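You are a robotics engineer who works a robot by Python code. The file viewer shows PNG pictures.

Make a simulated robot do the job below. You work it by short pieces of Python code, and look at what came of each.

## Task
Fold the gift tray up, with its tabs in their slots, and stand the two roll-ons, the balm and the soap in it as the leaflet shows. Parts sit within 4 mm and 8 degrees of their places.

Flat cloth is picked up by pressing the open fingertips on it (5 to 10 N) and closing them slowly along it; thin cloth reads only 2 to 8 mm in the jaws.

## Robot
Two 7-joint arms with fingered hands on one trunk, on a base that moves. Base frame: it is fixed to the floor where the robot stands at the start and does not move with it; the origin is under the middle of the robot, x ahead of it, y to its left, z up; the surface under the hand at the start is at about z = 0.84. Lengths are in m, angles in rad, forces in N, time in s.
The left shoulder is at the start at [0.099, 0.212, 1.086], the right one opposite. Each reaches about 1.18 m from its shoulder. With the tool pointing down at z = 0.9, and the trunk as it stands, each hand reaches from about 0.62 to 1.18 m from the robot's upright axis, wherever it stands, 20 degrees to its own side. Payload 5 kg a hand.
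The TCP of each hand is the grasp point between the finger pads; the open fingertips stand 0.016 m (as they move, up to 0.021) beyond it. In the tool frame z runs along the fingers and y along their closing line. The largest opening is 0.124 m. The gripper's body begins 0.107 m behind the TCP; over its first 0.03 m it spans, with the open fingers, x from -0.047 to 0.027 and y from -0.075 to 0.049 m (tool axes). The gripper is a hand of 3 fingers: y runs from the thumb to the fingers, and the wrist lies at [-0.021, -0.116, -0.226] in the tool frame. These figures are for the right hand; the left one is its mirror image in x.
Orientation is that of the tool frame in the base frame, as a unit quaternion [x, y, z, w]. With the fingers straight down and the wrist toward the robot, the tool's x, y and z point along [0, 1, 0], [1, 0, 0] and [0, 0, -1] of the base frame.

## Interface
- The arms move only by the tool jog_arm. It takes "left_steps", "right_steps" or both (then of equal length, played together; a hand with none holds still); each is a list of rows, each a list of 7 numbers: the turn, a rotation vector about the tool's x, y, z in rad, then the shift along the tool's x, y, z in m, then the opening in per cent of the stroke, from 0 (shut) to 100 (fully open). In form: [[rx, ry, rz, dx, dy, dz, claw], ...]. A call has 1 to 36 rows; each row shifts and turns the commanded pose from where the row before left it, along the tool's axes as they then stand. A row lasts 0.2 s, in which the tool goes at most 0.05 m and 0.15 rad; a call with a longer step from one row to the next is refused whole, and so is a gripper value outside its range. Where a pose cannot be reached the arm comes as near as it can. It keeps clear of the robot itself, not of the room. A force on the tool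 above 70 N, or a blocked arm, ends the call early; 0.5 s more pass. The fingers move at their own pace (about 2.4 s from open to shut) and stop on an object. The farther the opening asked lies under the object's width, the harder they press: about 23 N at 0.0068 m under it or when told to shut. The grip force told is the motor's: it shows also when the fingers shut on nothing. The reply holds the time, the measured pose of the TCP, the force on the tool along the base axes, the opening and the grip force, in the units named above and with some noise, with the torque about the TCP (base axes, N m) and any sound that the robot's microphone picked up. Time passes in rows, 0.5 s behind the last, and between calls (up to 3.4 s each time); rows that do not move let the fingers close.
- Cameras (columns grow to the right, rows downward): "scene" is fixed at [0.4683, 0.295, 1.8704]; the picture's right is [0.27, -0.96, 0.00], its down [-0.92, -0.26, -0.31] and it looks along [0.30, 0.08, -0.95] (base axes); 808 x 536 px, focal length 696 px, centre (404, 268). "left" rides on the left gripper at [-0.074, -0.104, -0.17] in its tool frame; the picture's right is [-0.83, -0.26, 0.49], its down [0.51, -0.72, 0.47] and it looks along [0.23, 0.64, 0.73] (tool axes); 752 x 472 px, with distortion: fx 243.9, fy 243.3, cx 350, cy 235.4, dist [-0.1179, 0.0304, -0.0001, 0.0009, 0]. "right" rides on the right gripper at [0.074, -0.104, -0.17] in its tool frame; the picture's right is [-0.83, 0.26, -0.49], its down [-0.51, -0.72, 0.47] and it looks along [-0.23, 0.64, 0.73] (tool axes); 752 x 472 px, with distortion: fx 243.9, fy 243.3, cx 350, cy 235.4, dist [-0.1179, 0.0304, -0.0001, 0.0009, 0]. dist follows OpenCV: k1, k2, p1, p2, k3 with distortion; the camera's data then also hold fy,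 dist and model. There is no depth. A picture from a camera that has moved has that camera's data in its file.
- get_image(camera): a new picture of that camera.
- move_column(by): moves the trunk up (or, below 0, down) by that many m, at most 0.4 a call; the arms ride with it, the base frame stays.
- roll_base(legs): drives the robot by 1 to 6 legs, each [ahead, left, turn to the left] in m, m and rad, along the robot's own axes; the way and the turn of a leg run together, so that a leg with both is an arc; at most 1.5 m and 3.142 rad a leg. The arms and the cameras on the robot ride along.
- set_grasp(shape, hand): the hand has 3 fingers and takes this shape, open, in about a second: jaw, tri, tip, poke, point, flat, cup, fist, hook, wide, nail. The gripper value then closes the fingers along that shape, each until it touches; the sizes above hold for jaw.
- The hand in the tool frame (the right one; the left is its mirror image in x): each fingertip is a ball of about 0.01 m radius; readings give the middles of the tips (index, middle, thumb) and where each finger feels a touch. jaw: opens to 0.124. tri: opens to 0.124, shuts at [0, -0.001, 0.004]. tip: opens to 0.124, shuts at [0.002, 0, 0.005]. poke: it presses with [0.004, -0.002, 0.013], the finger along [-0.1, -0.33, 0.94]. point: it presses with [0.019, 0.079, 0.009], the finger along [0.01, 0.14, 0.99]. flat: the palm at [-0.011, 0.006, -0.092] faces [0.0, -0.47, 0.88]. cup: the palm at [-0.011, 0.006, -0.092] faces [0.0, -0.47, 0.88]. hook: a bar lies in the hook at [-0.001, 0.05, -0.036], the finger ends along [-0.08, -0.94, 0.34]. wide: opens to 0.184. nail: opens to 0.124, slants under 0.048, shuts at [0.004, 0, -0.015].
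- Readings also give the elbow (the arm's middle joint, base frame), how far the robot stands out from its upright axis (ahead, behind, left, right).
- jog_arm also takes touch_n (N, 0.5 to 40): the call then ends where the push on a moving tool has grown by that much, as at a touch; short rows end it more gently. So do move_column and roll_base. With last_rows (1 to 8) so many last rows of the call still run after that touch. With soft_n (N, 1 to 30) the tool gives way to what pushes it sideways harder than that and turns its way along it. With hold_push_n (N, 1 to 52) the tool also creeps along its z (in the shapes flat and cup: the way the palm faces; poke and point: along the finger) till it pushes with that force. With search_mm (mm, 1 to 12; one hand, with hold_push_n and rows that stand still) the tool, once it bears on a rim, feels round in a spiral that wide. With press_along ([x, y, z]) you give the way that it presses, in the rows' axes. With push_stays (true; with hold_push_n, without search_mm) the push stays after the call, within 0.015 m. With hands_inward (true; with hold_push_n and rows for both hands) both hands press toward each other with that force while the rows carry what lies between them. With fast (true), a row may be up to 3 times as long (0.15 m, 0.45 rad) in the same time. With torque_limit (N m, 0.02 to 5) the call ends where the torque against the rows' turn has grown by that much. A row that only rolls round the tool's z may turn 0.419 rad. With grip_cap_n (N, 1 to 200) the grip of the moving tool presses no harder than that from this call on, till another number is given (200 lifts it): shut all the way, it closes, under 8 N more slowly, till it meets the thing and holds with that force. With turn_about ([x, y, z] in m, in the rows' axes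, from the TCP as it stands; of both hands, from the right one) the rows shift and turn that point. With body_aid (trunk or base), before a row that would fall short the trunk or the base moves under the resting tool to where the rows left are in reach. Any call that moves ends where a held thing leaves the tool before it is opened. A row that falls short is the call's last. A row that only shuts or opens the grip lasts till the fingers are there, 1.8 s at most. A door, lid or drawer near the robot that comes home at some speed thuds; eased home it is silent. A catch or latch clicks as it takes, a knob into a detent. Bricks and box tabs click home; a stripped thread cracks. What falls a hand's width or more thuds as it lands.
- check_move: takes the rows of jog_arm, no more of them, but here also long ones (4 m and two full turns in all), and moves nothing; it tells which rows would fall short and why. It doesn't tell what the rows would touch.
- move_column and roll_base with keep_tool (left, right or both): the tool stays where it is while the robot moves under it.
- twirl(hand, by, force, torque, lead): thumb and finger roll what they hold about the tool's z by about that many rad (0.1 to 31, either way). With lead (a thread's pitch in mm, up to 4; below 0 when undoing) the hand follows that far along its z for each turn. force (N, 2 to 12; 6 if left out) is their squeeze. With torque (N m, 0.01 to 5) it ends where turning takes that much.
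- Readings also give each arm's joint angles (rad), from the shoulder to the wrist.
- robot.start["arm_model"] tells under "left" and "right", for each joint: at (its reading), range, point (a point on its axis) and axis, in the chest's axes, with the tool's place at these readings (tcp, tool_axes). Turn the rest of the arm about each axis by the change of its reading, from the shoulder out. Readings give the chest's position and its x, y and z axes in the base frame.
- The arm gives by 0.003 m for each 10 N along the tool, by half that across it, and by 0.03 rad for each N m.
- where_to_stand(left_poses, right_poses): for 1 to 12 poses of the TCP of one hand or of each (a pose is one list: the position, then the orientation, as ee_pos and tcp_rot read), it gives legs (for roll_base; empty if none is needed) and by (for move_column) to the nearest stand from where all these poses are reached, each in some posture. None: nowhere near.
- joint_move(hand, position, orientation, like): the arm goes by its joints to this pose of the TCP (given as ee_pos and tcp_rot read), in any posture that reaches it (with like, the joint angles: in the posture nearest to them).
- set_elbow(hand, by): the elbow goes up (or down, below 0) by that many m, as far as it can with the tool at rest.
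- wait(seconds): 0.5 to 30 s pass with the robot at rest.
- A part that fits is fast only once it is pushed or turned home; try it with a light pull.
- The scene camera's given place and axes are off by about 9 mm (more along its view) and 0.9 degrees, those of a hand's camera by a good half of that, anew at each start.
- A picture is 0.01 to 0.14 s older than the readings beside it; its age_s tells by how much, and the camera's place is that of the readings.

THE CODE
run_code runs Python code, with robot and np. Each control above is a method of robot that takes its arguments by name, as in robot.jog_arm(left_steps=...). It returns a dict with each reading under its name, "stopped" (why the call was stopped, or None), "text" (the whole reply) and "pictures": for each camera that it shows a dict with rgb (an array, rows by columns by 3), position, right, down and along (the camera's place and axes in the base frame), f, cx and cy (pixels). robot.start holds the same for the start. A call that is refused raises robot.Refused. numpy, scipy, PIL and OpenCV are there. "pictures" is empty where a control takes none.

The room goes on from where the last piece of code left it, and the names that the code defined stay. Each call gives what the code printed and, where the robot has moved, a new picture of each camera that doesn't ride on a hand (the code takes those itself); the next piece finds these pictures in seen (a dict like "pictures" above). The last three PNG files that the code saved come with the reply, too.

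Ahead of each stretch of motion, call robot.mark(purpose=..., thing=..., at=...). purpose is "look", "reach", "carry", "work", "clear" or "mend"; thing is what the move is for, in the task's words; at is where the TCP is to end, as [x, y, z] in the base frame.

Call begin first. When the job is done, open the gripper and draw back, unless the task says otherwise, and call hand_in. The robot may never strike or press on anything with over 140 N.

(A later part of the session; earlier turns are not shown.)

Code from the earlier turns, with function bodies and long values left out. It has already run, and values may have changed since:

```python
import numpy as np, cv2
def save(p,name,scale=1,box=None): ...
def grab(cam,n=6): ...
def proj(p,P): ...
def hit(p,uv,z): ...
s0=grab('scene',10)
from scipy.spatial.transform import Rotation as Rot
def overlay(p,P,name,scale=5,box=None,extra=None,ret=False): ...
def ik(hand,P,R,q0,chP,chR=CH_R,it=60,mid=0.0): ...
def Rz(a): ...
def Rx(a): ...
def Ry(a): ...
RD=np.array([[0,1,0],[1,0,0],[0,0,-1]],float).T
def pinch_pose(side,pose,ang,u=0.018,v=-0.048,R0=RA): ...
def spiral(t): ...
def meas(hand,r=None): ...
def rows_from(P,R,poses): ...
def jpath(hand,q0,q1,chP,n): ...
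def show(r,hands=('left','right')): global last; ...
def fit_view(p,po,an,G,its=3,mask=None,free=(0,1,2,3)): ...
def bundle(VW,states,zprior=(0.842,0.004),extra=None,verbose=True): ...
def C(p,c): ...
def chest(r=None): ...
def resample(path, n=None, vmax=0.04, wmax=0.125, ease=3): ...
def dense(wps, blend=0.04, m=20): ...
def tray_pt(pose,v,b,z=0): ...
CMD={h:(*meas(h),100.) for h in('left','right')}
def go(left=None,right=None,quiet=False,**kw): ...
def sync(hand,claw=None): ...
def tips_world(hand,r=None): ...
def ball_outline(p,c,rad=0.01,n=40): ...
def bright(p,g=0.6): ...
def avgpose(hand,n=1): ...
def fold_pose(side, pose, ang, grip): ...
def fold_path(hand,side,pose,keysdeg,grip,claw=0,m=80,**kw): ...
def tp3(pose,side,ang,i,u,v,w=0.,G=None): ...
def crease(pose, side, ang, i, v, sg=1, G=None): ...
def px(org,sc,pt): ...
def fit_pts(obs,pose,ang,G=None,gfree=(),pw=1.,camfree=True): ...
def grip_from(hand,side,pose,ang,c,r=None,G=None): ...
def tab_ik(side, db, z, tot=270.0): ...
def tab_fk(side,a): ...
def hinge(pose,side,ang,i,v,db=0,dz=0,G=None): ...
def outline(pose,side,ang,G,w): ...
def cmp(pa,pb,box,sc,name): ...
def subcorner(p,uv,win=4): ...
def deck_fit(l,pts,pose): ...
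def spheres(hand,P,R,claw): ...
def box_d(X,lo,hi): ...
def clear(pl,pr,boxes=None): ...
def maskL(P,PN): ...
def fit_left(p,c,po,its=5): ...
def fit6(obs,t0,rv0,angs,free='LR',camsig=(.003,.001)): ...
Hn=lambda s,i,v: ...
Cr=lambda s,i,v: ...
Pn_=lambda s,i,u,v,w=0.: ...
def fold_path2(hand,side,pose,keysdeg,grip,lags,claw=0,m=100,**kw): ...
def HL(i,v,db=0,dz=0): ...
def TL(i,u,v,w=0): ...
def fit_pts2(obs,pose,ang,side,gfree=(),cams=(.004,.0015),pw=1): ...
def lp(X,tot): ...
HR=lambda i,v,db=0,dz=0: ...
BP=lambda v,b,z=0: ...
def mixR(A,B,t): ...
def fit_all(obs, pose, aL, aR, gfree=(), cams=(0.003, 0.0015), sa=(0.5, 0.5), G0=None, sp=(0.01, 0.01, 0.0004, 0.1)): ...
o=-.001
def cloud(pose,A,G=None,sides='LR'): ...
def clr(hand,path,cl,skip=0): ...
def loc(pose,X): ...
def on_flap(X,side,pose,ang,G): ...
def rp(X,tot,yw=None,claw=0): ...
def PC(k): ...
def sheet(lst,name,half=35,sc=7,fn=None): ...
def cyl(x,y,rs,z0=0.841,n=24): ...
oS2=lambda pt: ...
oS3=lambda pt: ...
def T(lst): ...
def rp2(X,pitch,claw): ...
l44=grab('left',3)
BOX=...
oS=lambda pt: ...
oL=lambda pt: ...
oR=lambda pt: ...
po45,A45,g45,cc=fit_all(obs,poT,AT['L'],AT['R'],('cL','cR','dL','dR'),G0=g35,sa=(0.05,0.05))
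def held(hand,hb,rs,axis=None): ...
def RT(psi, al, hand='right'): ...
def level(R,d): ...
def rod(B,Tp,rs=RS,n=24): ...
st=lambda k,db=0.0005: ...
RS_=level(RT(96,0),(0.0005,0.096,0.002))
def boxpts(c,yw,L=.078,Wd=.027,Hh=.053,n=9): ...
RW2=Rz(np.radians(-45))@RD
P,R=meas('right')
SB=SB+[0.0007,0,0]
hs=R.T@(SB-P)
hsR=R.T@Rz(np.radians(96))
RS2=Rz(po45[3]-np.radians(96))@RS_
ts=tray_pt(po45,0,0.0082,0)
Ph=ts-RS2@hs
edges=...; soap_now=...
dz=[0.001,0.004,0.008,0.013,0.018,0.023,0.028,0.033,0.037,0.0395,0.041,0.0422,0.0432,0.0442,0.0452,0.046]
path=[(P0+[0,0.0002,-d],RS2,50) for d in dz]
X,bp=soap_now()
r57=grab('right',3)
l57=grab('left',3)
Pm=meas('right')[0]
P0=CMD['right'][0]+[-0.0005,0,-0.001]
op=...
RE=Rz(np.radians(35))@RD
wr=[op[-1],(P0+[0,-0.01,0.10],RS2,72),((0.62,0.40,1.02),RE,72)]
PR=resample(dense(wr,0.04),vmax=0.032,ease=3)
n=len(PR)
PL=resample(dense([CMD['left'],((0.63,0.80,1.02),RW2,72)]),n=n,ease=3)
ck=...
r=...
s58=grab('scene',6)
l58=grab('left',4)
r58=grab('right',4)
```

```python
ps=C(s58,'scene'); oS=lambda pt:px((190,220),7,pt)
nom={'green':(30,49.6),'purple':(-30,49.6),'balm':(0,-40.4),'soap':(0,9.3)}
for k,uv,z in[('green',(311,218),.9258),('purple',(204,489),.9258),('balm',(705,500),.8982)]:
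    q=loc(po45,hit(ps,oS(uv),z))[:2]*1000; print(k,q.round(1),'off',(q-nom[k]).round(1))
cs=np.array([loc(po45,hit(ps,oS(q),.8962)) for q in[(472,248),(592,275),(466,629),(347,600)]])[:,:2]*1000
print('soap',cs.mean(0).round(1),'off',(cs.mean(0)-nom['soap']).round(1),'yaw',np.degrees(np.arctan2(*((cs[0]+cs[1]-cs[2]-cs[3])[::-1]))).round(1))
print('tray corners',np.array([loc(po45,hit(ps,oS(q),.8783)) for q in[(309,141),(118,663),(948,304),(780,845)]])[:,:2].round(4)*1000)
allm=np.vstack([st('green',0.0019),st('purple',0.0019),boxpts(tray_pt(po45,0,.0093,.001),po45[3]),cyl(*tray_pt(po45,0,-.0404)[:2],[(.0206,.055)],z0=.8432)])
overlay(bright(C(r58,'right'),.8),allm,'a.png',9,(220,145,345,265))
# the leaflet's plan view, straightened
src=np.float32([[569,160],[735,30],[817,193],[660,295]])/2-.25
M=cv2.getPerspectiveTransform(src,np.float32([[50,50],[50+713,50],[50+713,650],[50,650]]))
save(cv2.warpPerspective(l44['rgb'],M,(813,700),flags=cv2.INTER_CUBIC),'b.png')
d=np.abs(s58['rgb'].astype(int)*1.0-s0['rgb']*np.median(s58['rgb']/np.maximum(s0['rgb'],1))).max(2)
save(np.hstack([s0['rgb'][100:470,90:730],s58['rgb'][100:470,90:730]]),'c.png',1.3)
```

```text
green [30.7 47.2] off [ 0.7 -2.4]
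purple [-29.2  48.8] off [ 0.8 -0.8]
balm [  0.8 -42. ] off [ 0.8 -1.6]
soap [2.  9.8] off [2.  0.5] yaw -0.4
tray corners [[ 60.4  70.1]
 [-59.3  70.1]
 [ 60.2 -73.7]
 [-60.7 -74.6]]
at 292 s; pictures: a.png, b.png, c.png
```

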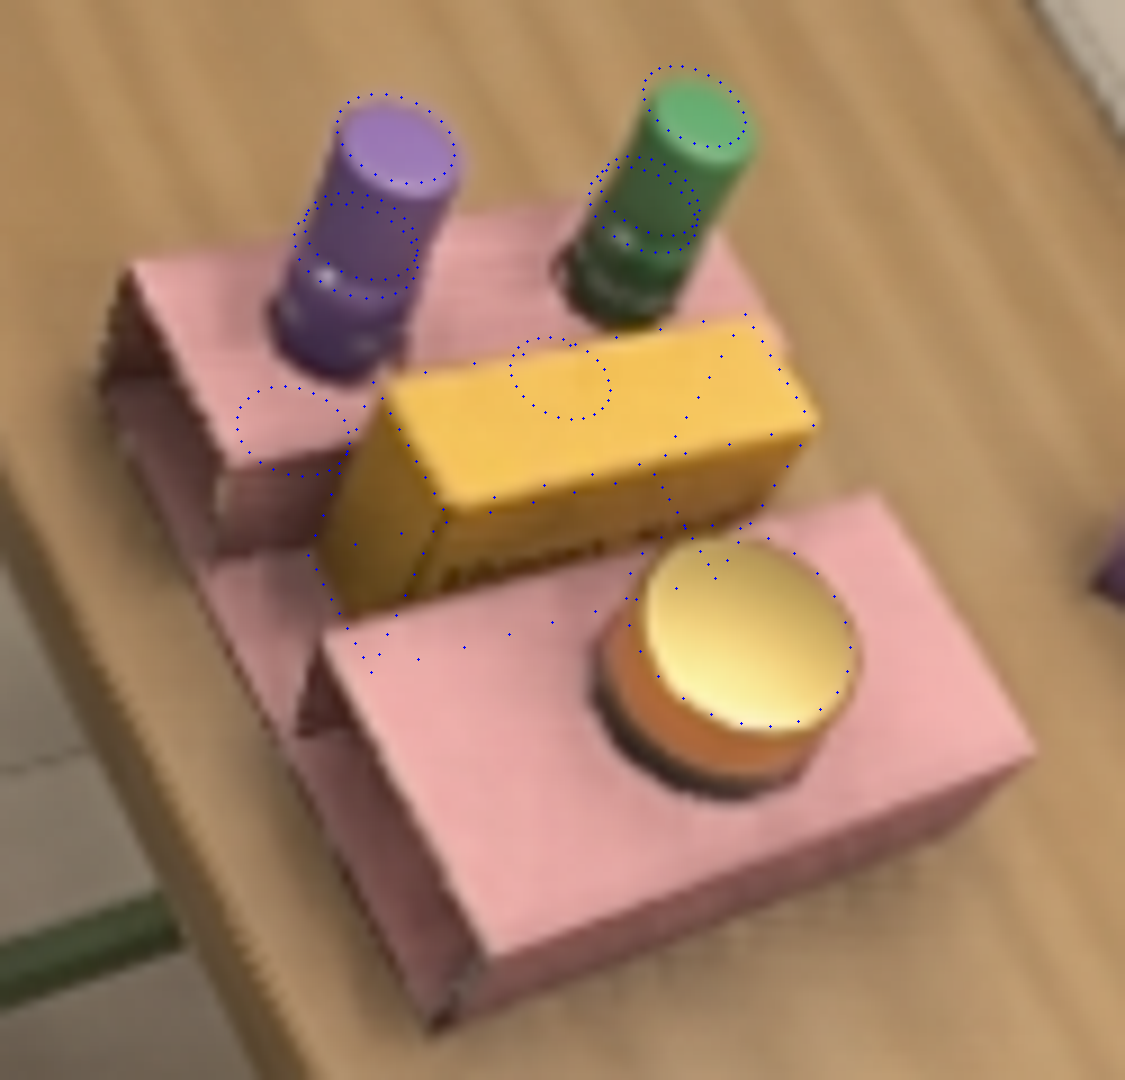

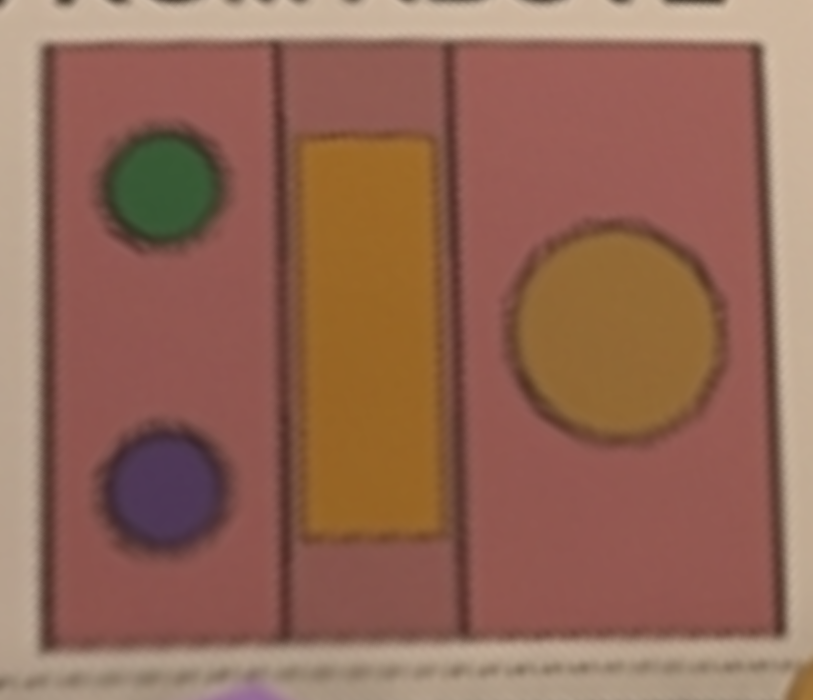

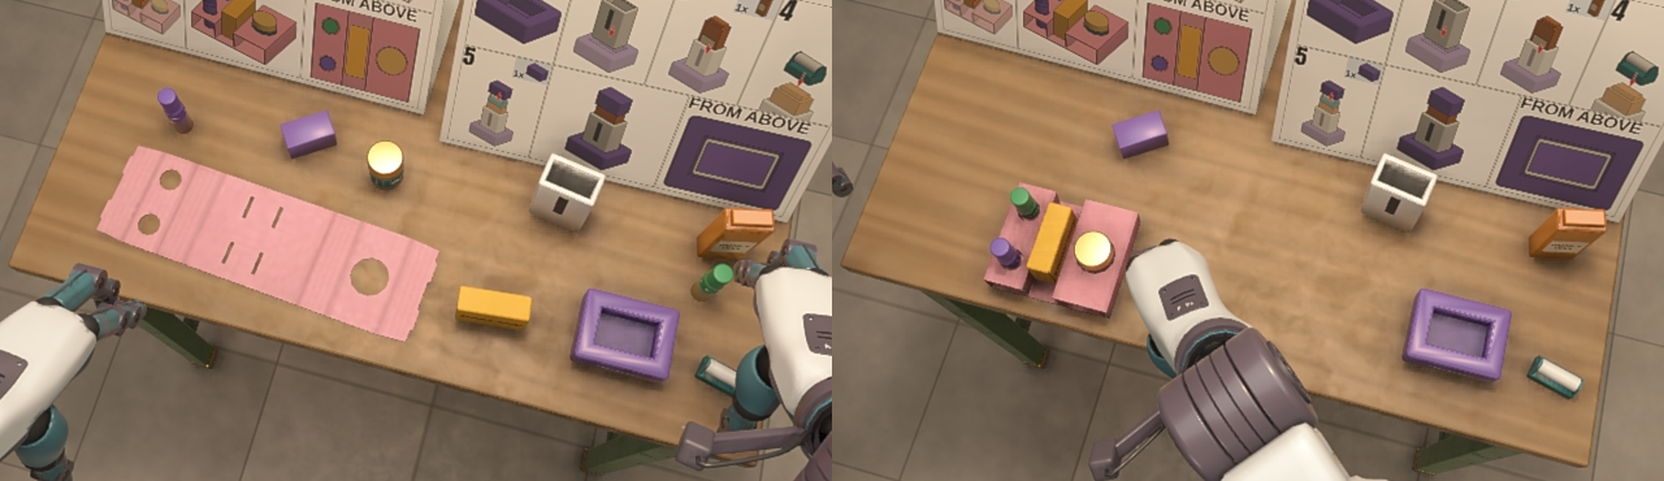

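Request:
hand_in()

```text
Handed in.
```

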